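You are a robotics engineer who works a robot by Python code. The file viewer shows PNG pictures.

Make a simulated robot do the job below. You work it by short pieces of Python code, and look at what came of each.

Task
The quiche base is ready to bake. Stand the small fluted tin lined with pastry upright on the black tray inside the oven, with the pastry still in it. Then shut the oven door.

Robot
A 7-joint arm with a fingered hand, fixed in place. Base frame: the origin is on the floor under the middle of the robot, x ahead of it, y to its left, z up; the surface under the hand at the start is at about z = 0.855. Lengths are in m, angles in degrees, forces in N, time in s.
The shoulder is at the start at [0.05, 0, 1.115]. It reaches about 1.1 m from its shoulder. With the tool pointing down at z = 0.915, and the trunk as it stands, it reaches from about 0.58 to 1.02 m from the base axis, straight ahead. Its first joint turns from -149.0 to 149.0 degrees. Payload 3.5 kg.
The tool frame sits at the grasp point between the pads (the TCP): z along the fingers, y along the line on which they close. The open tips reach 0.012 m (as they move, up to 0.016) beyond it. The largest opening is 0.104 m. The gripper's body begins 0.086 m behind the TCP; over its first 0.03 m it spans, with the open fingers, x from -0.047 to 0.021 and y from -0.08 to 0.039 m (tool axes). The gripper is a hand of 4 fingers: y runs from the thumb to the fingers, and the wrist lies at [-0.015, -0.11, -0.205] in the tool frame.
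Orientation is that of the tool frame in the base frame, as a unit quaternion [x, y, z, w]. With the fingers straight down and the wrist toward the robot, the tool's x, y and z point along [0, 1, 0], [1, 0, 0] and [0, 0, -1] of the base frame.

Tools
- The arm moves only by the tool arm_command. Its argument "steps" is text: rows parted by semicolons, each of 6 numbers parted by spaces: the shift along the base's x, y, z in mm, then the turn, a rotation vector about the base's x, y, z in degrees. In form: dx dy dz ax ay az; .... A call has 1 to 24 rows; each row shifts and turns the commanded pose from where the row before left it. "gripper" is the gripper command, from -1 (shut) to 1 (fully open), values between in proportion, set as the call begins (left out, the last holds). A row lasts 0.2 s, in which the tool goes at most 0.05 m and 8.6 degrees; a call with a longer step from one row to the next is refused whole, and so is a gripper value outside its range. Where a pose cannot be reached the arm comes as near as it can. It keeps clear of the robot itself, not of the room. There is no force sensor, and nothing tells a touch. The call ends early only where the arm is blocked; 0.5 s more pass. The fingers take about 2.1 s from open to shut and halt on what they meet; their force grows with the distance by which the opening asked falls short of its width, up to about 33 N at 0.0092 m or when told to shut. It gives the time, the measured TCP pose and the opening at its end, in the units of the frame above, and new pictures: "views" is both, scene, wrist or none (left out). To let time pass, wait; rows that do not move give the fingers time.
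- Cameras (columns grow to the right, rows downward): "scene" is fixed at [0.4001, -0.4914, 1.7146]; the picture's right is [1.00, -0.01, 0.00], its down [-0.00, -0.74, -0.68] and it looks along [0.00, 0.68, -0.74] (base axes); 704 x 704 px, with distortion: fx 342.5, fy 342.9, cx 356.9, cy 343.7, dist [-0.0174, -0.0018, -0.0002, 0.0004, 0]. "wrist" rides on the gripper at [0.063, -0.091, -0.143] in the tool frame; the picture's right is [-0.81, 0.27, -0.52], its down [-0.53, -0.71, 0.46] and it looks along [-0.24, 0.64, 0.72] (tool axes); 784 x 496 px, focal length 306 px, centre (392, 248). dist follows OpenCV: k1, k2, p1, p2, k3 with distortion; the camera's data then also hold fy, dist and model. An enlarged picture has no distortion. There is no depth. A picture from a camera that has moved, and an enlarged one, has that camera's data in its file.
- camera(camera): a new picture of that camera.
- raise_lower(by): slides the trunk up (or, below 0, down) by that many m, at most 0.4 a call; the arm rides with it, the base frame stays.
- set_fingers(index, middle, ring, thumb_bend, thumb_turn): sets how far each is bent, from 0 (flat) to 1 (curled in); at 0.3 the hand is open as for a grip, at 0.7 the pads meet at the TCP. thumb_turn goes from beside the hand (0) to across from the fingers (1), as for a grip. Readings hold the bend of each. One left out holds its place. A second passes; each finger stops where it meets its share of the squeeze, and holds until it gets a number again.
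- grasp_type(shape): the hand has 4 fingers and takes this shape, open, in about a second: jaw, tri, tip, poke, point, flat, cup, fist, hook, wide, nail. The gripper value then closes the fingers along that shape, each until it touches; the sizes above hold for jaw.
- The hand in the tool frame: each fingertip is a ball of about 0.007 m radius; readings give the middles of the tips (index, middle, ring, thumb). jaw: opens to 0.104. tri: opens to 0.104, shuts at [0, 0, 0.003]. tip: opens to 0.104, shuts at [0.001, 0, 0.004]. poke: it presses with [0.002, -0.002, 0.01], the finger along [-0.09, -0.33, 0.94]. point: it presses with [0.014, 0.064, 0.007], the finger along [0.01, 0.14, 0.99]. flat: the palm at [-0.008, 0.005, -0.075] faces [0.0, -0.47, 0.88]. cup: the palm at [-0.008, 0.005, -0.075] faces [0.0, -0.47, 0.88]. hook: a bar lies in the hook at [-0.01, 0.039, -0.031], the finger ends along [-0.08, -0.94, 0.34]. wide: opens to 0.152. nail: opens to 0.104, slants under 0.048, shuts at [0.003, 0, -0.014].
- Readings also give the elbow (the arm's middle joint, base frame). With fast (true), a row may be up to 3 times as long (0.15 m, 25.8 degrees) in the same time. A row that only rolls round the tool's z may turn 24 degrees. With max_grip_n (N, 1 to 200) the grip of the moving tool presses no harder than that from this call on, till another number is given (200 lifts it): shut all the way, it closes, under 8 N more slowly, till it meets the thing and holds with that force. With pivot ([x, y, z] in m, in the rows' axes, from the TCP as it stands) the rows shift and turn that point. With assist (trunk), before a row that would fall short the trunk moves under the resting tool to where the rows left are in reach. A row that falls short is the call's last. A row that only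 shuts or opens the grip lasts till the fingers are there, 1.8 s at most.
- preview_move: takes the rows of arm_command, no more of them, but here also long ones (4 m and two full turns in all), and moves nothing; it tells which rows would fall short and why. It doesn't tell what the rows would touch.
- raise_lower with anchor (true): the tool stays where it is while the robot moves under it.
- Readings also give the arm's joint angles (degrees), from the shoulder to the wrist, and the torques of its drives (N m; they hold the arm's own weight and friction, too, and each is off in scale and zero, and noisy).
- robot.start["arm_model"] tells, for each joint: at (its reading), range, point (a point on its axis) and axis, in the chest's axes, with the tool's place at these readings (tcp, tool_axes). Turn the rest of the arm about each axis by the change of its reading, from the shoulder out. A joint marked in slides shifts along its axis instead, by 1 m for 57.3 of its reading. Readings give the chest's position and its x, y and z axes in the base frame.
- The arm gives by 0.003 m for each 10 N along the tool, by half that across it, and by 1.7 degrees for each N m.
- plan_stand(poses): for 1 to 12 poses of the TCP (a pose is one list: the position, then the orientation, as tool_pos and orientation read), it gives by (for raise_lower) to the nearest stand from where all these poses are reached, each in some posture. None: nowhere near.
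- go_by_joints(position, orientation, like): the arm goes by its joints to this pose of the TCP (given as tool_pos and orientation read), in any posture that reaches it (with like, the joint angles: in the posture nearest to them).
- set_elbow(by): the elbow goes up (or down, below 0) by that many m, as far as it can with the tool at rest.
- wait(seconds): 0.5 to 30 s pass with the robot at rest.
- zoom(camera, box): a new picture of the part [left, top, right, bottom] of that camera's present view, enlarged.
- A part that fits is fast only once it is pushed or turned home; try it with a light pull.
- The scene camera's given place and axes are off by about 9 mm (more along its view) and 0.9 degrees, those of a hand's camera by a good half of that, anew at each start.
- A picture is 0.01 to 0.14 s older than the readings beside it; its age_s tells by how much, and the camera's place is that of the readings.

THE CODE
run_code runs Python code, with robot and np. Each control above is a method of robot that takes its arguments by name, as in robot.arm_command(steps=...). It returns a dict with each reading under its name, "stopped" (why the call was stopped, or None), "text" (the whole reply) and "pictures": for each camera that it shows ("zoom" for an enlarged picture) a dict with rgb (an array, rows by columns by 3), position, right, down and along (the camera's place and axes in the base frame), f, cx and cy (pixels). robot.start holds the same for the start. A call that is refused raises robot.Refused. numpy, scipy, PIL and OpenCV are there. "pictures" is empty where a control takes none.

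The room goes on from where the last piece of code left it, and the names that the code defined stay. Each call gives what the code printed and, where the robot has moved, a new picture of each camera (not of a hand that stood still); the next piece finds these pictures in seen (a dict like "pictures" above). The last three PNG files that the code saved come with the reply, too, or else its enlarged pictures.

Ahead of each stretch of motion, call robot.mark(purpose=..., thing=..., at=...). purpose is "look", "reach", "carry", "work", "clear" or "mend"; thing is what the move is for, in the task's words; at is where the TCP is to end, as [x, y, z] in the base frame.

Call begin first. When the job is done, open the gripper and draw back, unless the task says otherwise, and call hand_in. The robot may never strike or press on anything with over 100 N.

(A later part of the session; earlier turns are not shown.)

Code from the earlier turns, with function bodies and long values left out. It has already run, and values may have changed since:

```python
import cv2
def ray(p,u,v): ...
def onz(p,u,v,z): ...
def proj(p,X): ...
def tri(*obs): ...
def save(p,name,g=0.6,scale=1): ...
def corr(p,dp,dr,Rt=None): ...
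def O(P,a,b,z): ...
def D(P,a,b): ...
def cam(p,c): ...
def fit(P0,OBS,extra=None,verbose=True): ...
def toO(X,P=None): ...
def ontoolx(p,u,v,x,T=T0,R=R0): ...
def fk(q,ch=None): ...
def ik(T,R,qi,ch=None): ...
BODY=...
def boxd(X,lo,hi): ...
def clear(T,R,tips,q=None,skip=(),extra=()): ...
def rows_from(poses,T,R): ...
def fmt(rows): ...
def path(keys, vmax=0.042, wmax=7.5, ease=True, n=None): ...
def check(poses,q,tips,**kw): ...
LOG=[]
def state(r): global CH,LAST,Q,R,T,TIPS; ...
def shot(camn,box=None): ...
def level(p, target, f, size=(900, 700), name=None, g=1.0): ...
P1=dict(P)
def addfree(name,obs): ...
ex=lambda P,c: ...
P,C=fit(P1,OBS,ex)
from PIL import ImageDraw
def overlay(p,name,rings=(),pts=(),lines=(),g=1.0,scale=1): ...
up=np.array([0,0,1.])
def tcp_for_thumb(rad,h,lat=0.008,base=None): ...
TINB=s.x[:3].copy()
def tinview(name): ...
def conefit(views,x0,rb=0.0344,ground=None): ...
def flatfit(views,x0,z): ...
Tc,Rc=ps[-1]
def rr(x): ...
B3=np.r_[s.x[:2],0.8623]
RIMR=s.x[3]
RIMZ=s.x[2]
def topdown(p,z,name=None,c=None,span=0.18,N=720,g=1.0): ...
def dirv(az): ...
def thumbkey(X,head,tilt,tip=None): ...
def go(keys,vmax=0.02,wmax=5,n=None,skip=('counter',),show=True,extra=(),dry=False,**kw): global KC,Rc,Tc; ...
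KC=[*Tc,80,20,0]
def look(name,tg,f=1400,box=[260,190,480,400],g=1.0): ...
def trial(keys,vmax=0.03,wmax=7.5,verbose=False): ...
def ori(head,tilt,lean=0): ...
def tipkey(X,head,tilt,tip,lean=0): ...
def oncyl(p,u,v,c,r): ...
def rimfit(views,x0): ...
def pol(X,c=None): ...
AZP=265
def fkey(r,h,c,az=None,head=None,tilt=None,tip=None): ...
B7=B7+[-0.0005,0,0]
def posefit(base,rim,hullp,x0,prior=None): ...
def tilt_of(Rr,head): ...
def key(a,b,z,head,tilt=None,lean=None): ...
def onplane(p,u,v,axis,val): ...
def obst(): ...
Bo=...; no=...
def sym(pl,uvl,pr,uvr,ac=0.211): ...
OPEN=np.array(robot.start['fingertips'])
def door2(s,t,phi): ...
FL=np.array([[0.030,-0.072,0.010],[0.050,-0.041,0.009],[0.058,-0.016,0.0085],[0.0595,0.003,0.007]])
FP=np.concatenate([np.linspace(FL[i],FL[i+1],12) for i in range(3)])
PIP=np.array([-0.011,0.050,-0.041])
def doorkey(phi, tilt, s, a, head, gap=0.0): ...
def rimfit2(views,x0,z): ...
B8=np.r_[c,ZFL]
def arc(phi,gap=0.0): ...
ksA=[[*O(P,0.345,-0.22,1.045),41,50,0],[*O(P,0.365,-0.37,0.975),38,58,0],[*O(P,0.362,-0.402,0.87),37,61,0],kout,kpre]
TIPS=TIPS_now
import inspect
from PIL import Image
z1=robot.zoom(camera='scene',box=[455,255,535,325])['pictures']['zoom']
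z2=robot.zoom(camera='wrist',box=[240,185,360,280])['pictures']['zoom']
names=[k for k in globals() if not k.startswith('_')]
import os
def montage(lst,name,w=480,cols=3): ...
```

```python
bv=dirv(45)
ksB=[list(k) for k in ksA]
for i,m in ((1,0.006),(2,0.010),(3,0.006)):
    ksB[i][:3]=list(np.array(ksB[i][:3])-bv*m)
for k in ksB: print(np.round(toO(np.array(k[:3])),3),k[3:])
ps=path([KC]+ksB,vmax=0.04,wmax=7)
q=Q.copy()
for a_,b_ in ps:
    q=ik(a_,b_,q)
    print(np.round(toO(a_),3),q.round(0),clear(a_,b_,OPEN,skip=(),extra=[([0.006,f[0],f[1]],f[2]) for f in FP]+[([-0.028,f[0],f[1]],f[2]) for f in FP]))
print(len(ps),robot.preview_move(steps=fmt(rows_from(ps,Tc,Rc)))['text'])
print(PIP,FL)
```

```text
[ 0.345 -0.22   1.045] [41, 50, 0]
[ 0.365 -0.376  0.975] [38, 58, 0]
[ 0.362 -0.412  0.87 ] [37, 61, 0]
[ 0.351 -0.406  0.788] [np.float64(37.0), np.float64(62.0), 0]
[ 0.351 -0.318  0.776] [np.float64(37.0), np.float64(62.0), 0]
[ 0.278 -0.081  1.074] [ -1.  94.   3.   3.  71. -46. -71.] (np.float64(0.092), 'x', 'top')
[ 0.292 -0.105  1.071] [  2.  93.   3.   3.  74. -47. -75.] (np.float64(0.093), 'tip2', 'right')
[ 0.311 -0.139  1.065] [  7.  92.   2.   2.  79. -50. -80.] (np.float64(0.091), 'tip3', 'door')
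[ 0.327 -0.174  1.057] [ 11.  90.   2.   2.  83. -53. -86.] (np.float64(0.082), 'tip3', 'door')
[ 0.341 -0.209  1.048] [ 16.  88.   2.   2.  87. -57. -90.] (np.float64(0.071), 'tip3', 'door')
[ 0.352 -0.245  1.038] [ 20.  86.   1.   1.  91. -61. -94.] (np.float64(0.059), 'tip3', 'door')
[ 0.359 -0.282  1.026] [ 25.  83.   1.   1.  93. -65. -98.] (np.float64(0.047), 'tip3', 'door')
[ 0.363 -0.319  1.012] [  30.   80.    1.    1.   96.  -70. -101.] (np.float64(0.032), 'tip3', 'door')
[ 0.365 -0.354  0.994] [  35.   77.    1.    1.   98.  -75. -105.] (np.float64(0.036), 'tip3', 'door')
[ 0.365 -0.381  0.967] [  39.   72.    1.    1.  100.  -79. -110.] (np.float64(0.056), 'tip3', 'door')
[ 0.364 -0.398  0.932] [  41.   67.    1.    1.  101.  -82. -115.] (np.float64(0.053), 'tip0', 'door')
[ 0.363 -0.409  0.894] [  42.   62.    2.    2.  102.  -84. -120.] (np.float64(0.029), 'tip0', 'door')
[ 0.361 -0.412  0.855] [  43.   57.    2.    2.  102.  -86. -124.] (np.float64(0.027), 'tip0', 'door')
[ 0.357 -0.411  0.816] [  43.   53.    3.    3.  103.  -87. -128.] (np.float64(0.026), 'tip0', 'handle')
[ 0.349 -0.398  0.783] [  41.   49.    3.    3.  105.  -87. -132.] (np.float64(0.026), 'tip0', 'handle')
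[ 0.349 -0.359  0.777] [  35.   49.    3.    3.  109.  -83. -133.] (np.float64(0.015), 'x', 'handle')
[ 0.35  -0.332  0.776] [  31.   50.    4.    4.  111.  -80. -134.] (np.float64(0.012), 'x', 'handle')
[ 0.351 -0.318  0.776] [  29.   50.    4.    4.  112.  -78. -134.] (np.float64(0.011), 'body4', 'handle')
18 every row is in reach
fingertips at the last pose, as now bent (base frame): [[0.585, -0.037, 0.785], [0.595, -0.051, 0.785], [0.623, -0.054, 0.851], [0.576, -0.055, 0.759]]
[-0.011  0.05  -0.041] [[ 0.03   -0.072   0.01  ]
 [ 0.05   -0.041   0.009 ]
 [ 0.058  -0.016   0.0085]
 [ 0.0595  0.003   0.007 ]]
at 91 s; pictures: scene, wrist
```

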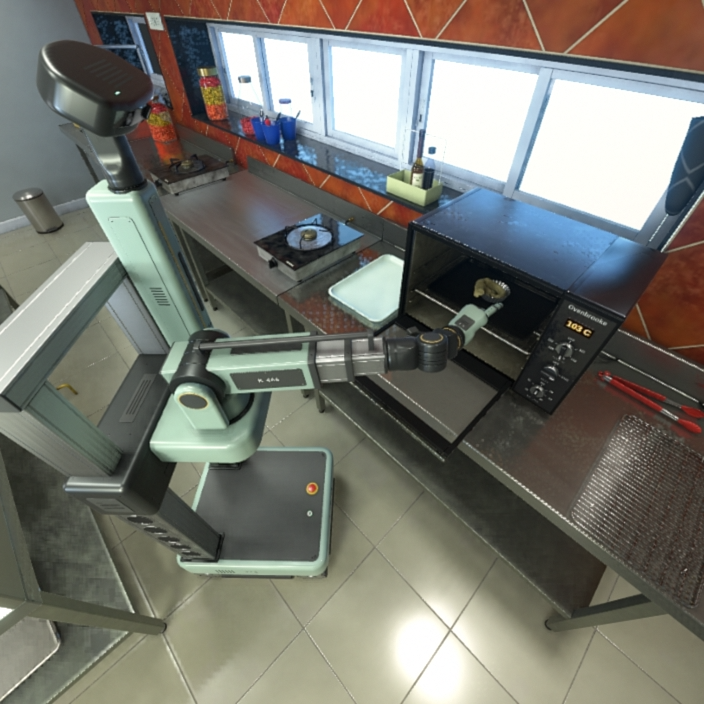

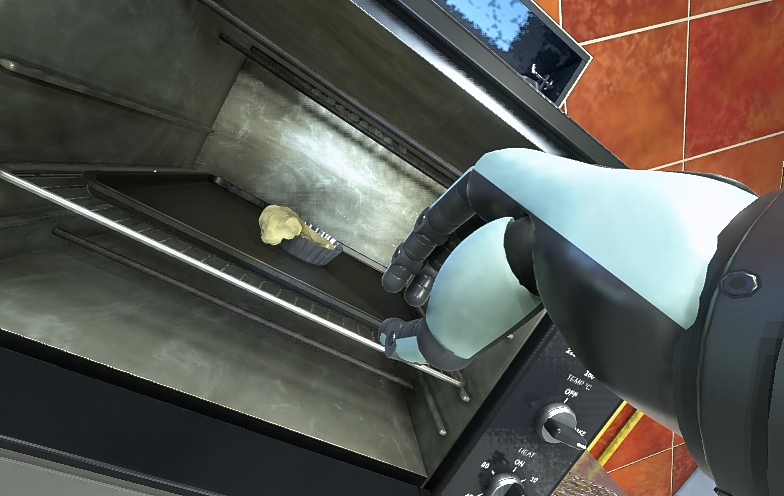

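```python
robot.mark(purpose='reach',thing='oven door handle',at=[float(v) for v in ksB[-1][:3]])
go(ksB,vmax=0.04,wmax=7,gripper=1,skip=())
SD=shot('scene',[380,380,500,500]);save(SD,'a.png',0.7)
WD=shot('wrist')
hl=[([O(P,0.005,-0.338,0.868),O(P,0.417,-0.338,0.868)],'red'),([O(P,0.005,-0.315,0.868),O(P,0.417,-0.315,0.868)],'orange'),([O(P,0.0,-0.345,0.922),O(P,0.42,-0.345,0.922),O(P,0.42,0,0.922)],'green')]
overlay(WD,'b.png',lines=hl,pts=[(T+R.apply(t),0.007,'cyan') for t in TIPS]+[(T+R.apply(PIP),0.009,'yellow')],g=0.7)
overlay(SD,'c.png',lines=hl,pts=[(T+R.apply(t),0.007,'cyan') for t in TIPS]+[(T+R.apply(PIP),0.009,'yellow')],g=0.7)
```

```text
rows 18 min clearance (np.float64(-0.001), 'tip2', 'handle') q [  29.   50.    4.    4.  112.  -78. -134.]
{'stopped': None, 'time_s': 94.8, 'tool_pos': [0.5801, -0.0488, 0.7768], 'orientation': [0.383, 0.767, 0.46, 0.23], 'finger_gap': 0.0987, 'bend': [0.3, 0.3, 0.3, 0.33, 0.98], 'fingertips': [[0.0053, 0.0579, 0.0028], [-0.0105, 0.0591, 0.0036], [-0.0281, 0.0593, 0.0003], [0.0001, -0.0587, 0.0025]], 'joint angles': [29.6, 50.3, 3.8, 3.6, 112.2, -78.2, -133.9], 'joint torques': [-0.69, 12.97, -20.71, -15.44, 0.76, -0.75, 0.22], 'chest position': [-0.0003, 0.0006, 1.1138]}
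err [-0.0003 -0.0026  0.0013] [-0.07  0.05 -0.09]
at 95 s; pictures: scene, wrist, a.png, b.png, c.png
```

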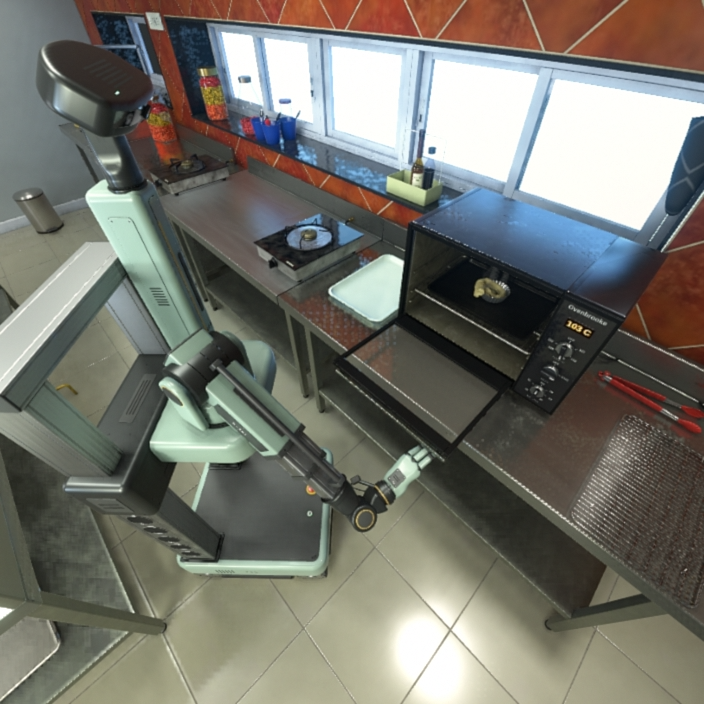

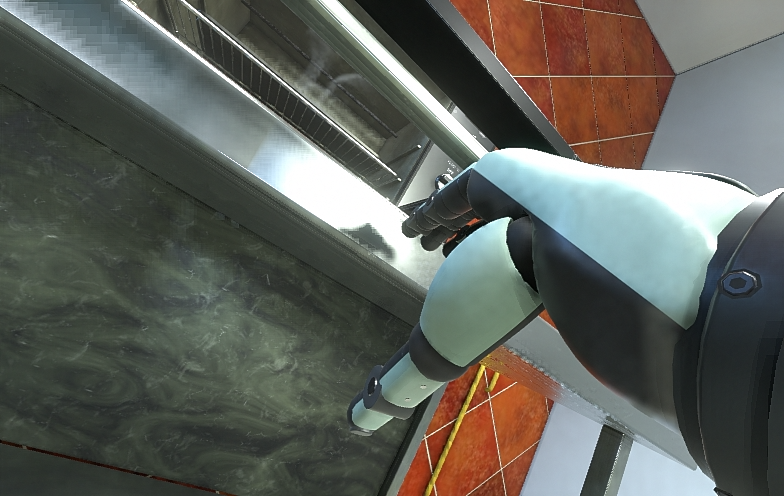

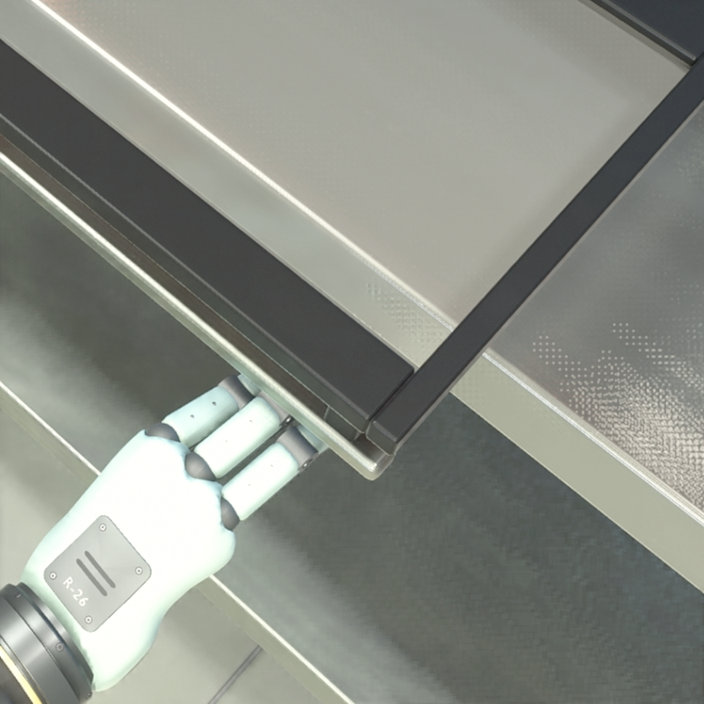

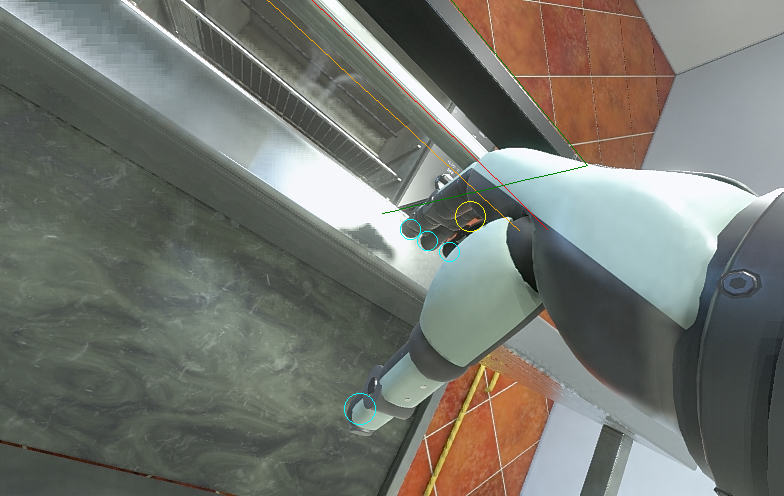

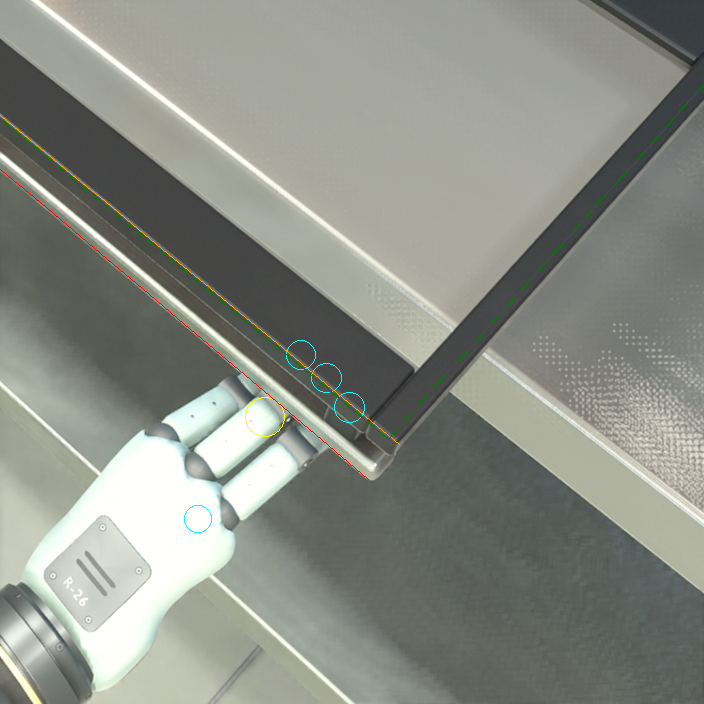

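```python
ksC=[arc(p) for p in (2,10,18,25,32,40,50,60,70,80)]
robot.mark(purpose='work',thing='oven door',at=[float(v) for v in arc(90)[:3]])
ps=go(ksC,vmax=0.024,wmax=5,skip=('counter','door','handle'),dry=True)
assert len(ps)<=24
go(ksC,vmax=0.024,wmax=5,skip=('counter','door','handle'))
def doorlines(phi):
    out=[]
    for s_,t_,col in ((0.319,-0.044,'red'),(0.296,-0.044,'orange'),(0.326,0.014,'green')):
        b_,z_=door2(s_,t_,phi);out.append(([O(P,0.0,b_,z_),O(P,0.42,b_,z_)],col))
    b0_,z0_=door2(0,0.014,phi);out.append(([O(P,0.42,b_,z_),O(P,0.42,b0_,z0_)],'green'))
    return out
SD=shot('scene',[390,190,620,420]);save(SD,'a.png',0.7)
WD=shot('wrist')
pp=[(T+R.apply(t),0.007,'cyan') for t in TIPS]+[(T+R.apply(PIP),0.009,'yellow')]
overlay(WD,'b.png',lines=doorlines(80),pts=pp,g=0.7)
overlay(SD,'c.png',lines=doorlines(80),pts=pp,g=0.7)
```

```text
rows 20 min clearance (np.float64(0.087), 'tip2', 'right') q [  7. 110.   5.   5.  42. -74. -50.]
rows 20 min clearance (np.float64(0.087), 'tip2', 'right') q [  7. 110.   5.   5.  42. -74. -50.]
{'stopped': None, 'time_s': 99.3, 'tool_pos': [0.6824, 0.0583, 1.1478], 'orientation': [0.385, 0.91, 0.141, 0.061], 'finger_gap': 0.0989, 'bend': [0.3, 0.29, 0.3, 0.33, 0.97], 'fingertips': [[0.0053, 0.0579, 0.0028], [-0.0103, 0.0594, 0.0038], [-0.0281, 0.0593, 0.0003], [0.0001, -0.0603, 0.0026]], 'joint angles': [7.6, 110.2, 4.7, 4.6, 41.6, -74.1, -50.1], 'joint torques': [-1.71, 16.12, 12.34, 8.58, 1.01, 0.84, 0.26], 'chest position': [-0.0, 0.0007, 1.1138]}
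err [ 0.0003 -0.0005  0.0028] [-0.11 -0.09  0.02]
at 99 s; pictures: scene, wrist, a.png, b.png, c.png
```

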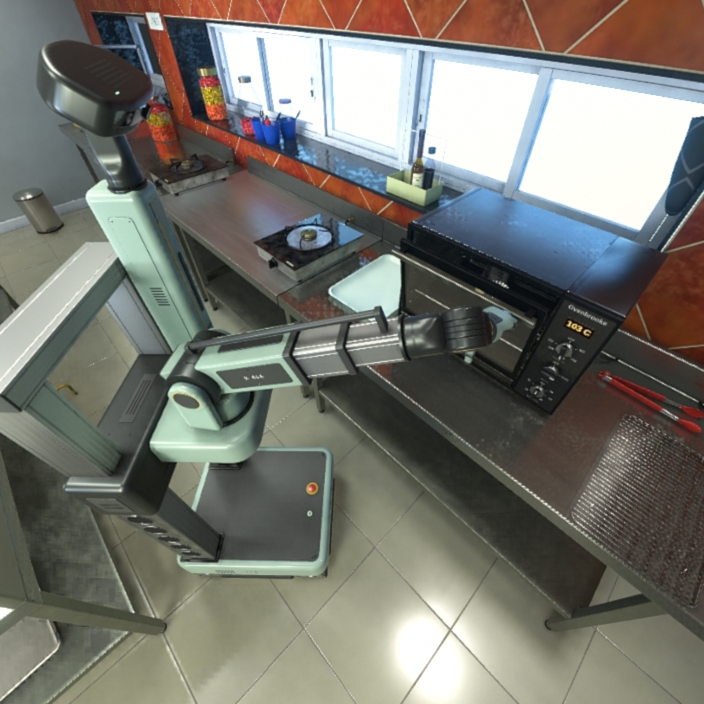

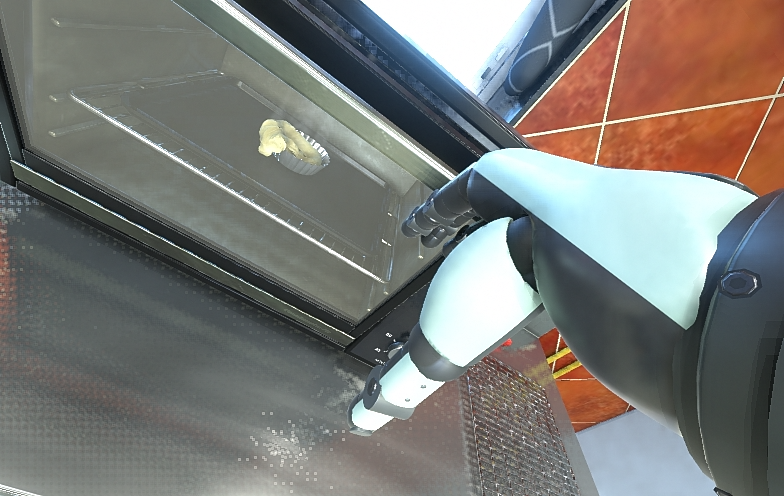

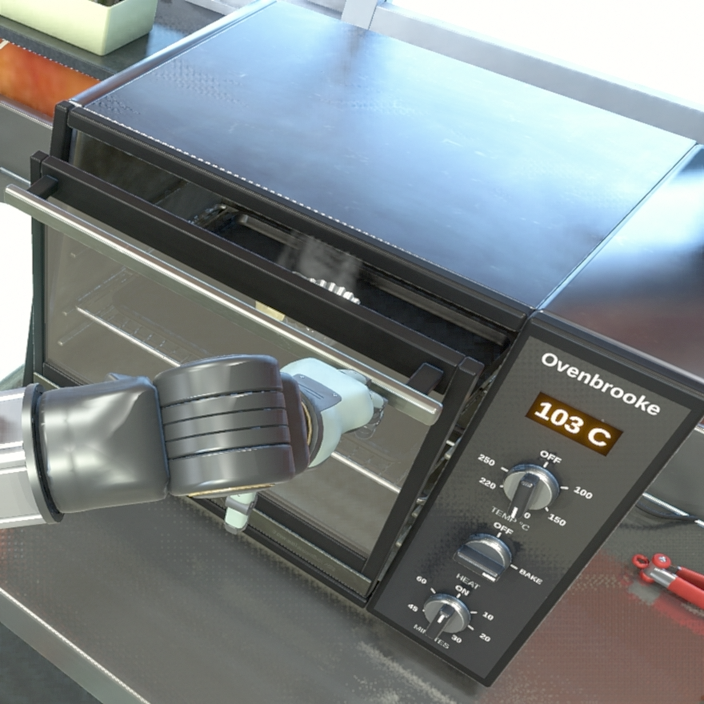

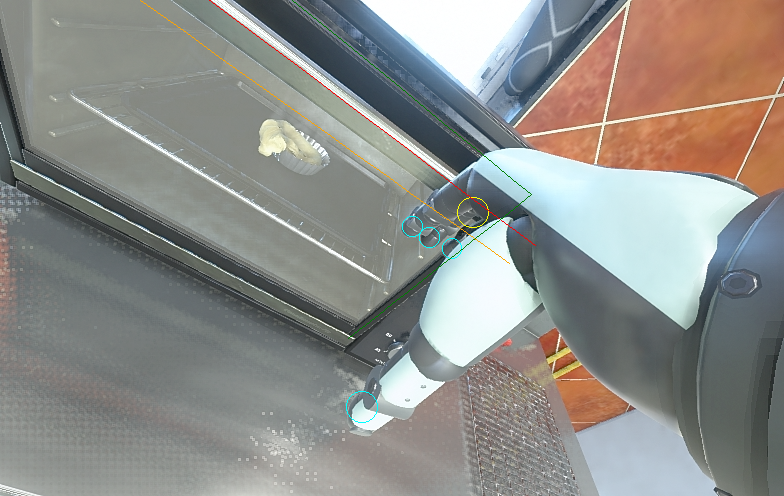

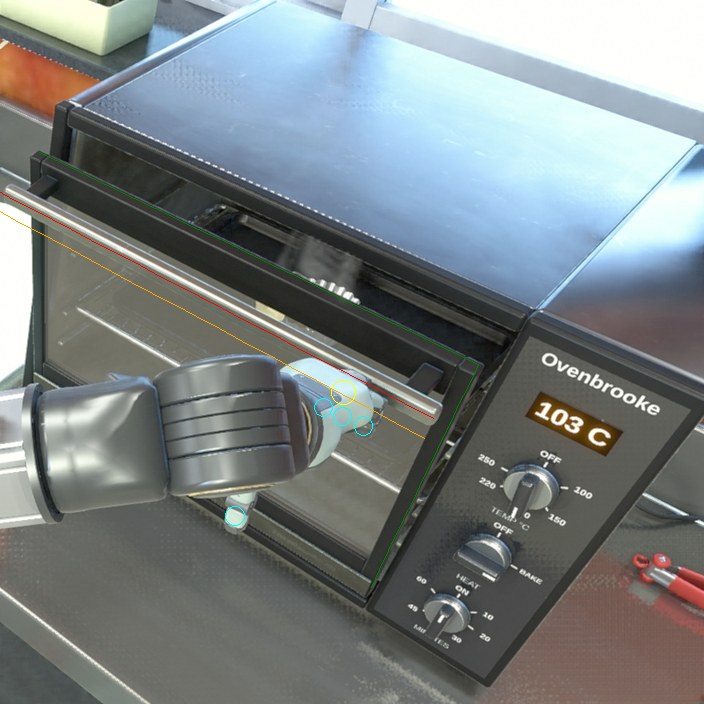

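```python
robot.mark(purpose='work',thing='oven door',at=[float(v) for v in arc(90.6)[:3]])
go([arc(85),arc(90.6)],vmax=0.013,wmax=3,skip=('counter','door','handle'))
SE=shot('scene',[390,190,620,420]);save(SE,'a.png',0.6)
WE=shot('wrist')
SE2=shot('scene',[525,270,605,350])
overlay(SE2,'b.png',lines=doorlines(90),g=0.5)
SE3=shot('scene',[390,200,470,280]);save(SE3,'c.png',0.5)
```

```text
rows 7 min clearance (np.float64(0.046), 'tip2', 'right') q [  2. 112.   6.   6.  34. -77. -44.]
{'stopped': None, 'time_s': 101.3, 'tool_pos': [0.7173, 0.0897, 1.1673], 'orientation': [0.381, 0.919, 0.094, 0.037], 'finger_gap': 0.0981, 'bend': [0.3, 0.32, 0.3, 0.33, 0.97], 'fingertips': [[0.0053, 0.0579, 0.0028], [-0.0109, 0.0551, 0.0041], [-0.0281, 0.0593, 0.0003], [0.0001, -0.0603, 0.0026]], 'joint angles': [2.7, 112.0, 6.3, 6.2, 34.8, -77.3, -44.5], 'joint torques': [-1.59, 18.02, 14.63, 9.4, 0.87, 0.73, 0.21], 'chest position': [-0.0002, 0.0006, 1.1138]}
err [-0.0003 -0.0038  0.0008] [ 0.1   0.19 -0.01]
at 102 s; pictures: scene, wrist, a.png, b.png, c.png
```

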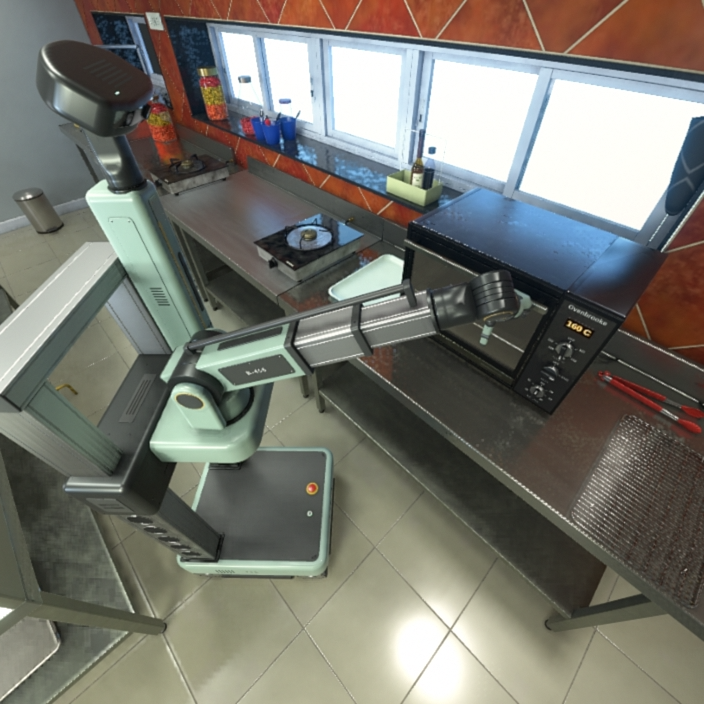

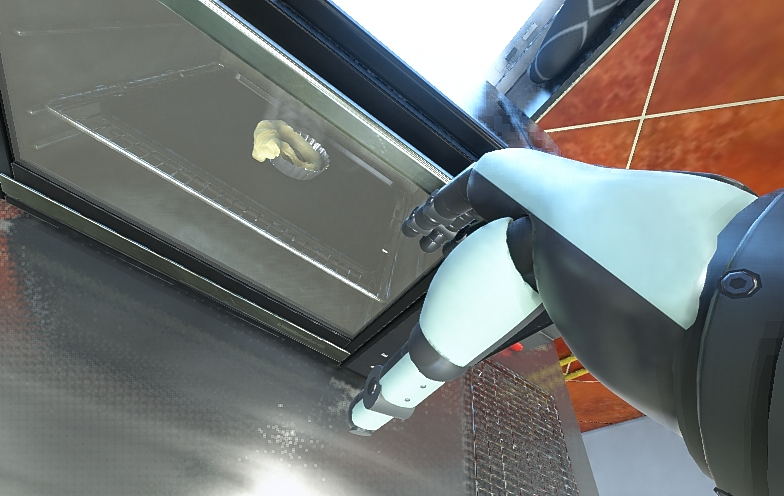

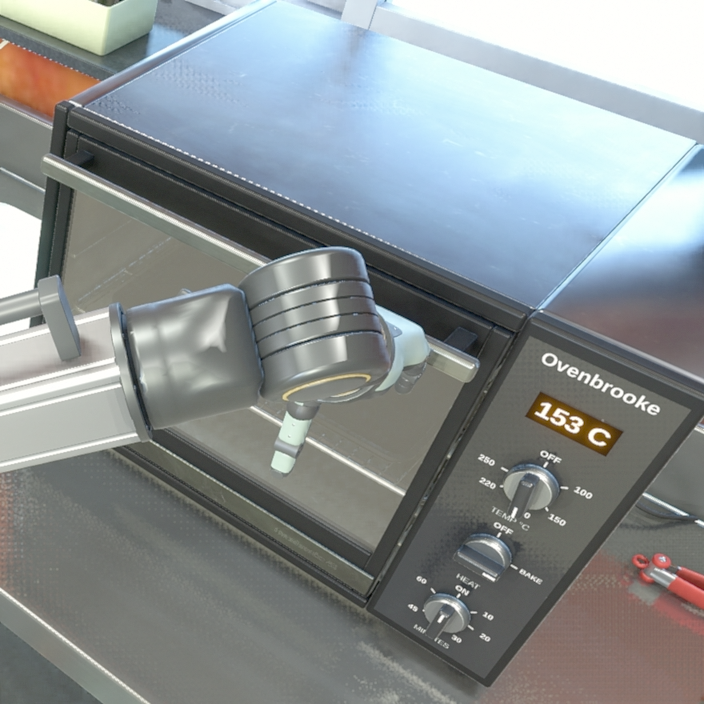

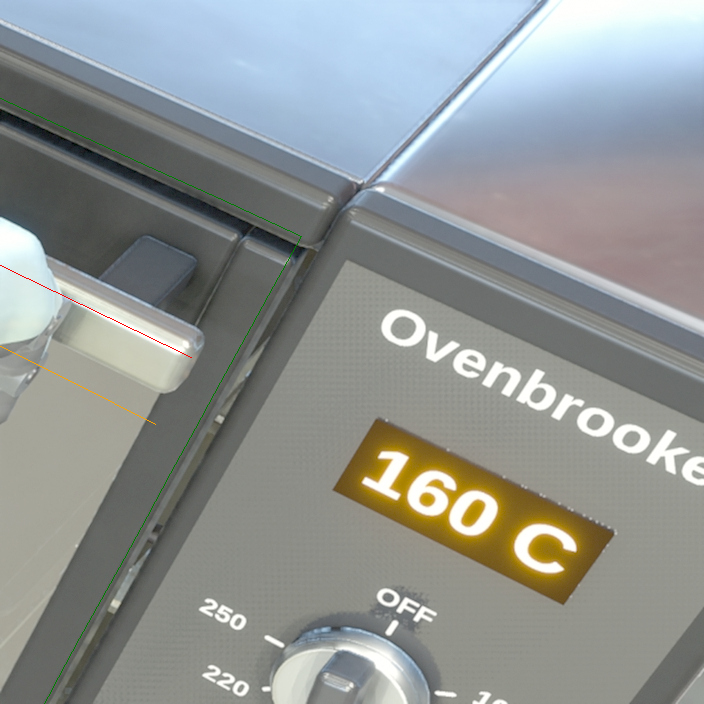

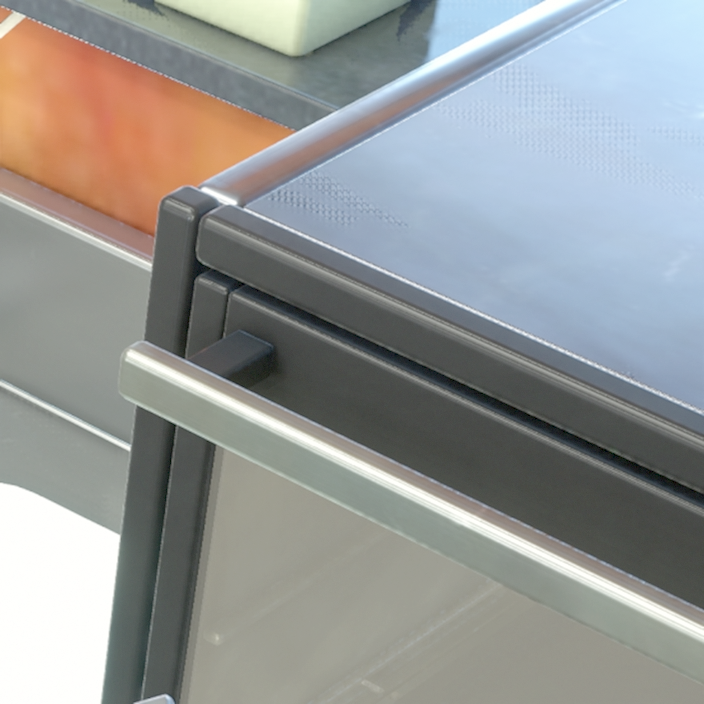

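```python
kend=list(KC);kend[:3]=list(np.array(KC[:3])-dirv(45)*0.12-up*0.01)
robot.mark(purpose='clear',thing='oven door',at=[float(v) for v in kend[:3]])
go([kend],vmax=0.03,wmax=5,skip=('counter','door','handle'),gripper=1)
SF=shot('scene',[390,190,620,420]);save(SF,'a.png',0.6)
SF2=shot('scene',[390,200,470,280])
print('left corner change',np.abs(SF2['rgb'].astype(float)-SE3['rgb']).mean())
g1=cv2.cvtColor(SE3['rgb'],cv2.COLOR_RGB2GRAY)[300:560,100:500].astype(np.float32);g2=cv2.cvtColor(SF2['rgb'],cv2.COLOR_RGB2GRAY)[300:560,100:500].astype(np.float32)
print('handle shift px',cv2.phaseCorrelate(g1,g2))
save(SF2,'b.png',0.5)
tg=np.array([0.829,0.396,1.025]);w0=shot('wrist');uv=proj(cam(w0,C),tg)[0]
WF=shot('wrist',[uv[0]-70,uv[1]-55,uv[0]+70,uv[1]+55]);LZ=level(WF,tg,2200,name='c.png')
```

```text
rows 6 min clearance (np.float64(0.053), 'tip2', 'right') q [ 12. 114.   4.   4.  39. -84. -51.]
{'stopped': None, 'time_s': 103.3, 'tool_pos': [0.6359, 0.0045, 1.1592], 'orientation': [0.381, 0.919, 0.095, 0.038], 'finger_gap': 0.0987, 'bend': [0.3, 0.3, 0.3, 0.34, 0.97], 'fingertips': [[0.0053, 0.0579, 0.0028], [-0.0101, 0.0589, 0.0043], [-0.0281, 0.0593, 0.0003], [0.0001, -0.0603, 0.0026]], 'joint angles': [12.9, 113.9, 4.4, 4.2, 39.8, -84.5, -50.9], 'joint torques': [-1.08, 15.83, 13.52, 9.11, 0.61, 0.45, 0.18], 'chest position': [-0.0001, 0.0007, 1.1138]}
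err [ 0.0032 -0.0042  0.0027] [ 0.16  0.04 -0.02]
left corner change 11.934421003357437
handle shift px ((-0.0294445450946057, -0.06697001423114557), 0.938460259826095)
at 103 s; pictures: scene, wrist, a.png, b.png, c.png
```

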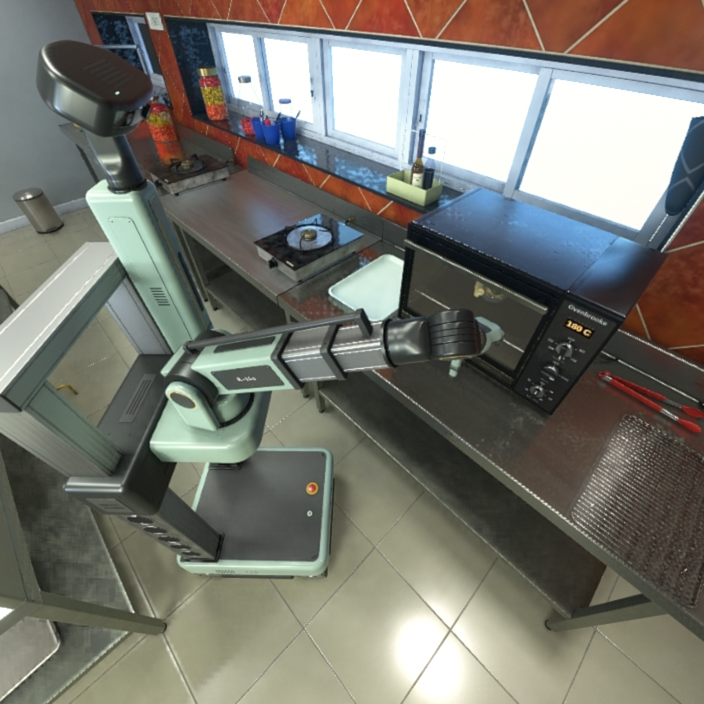

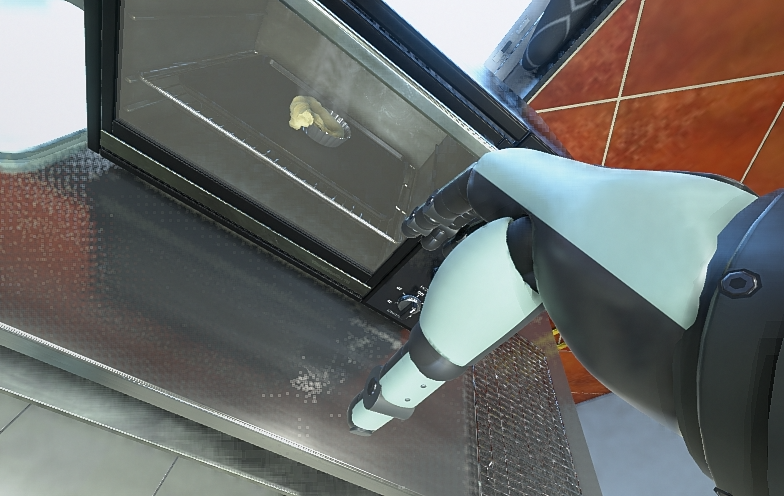

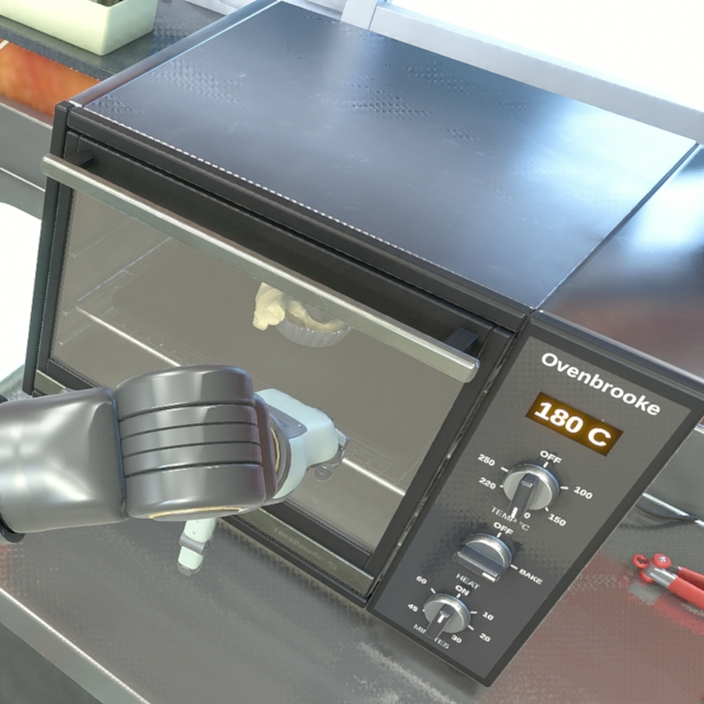

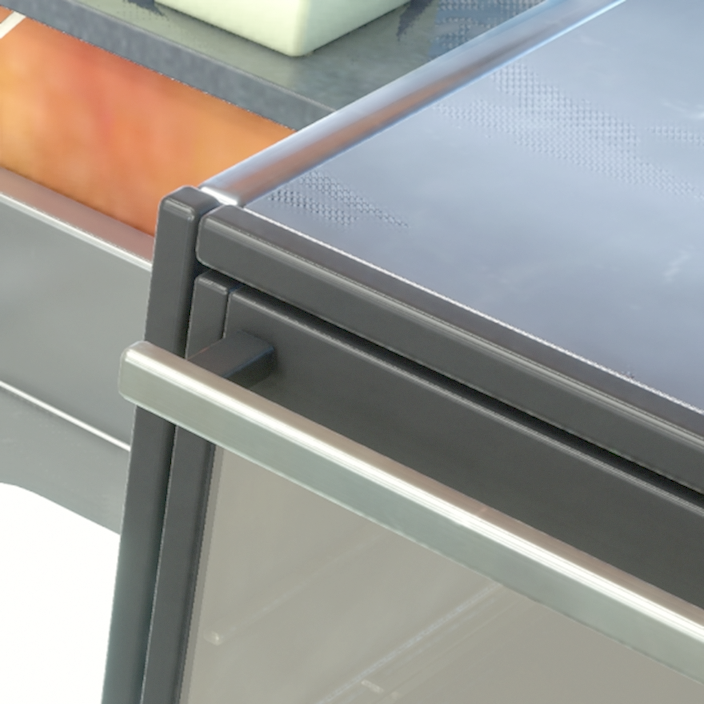

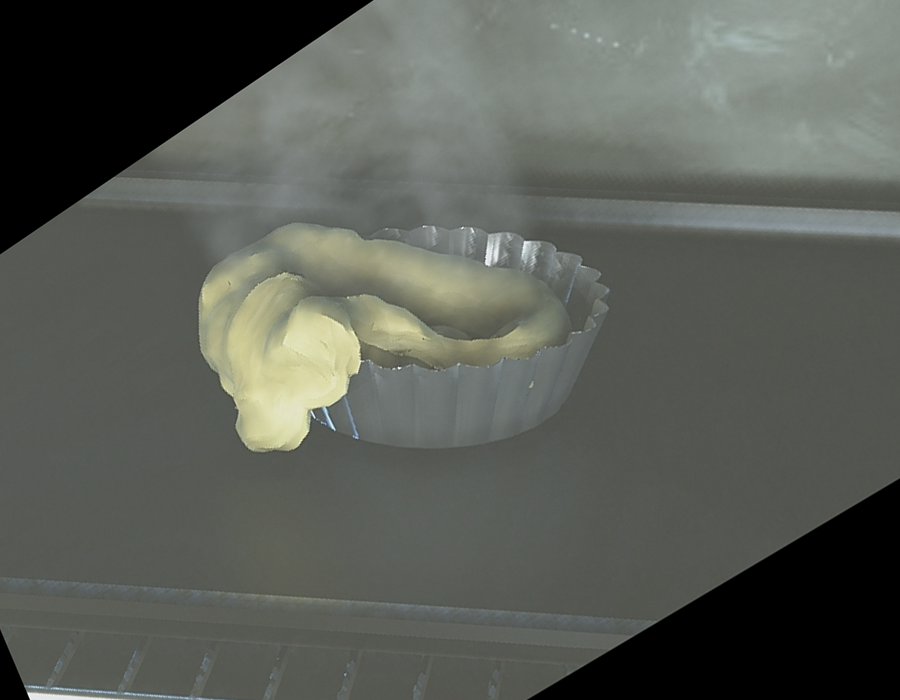

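Request:
hand_in()

```text
Handed in.
```

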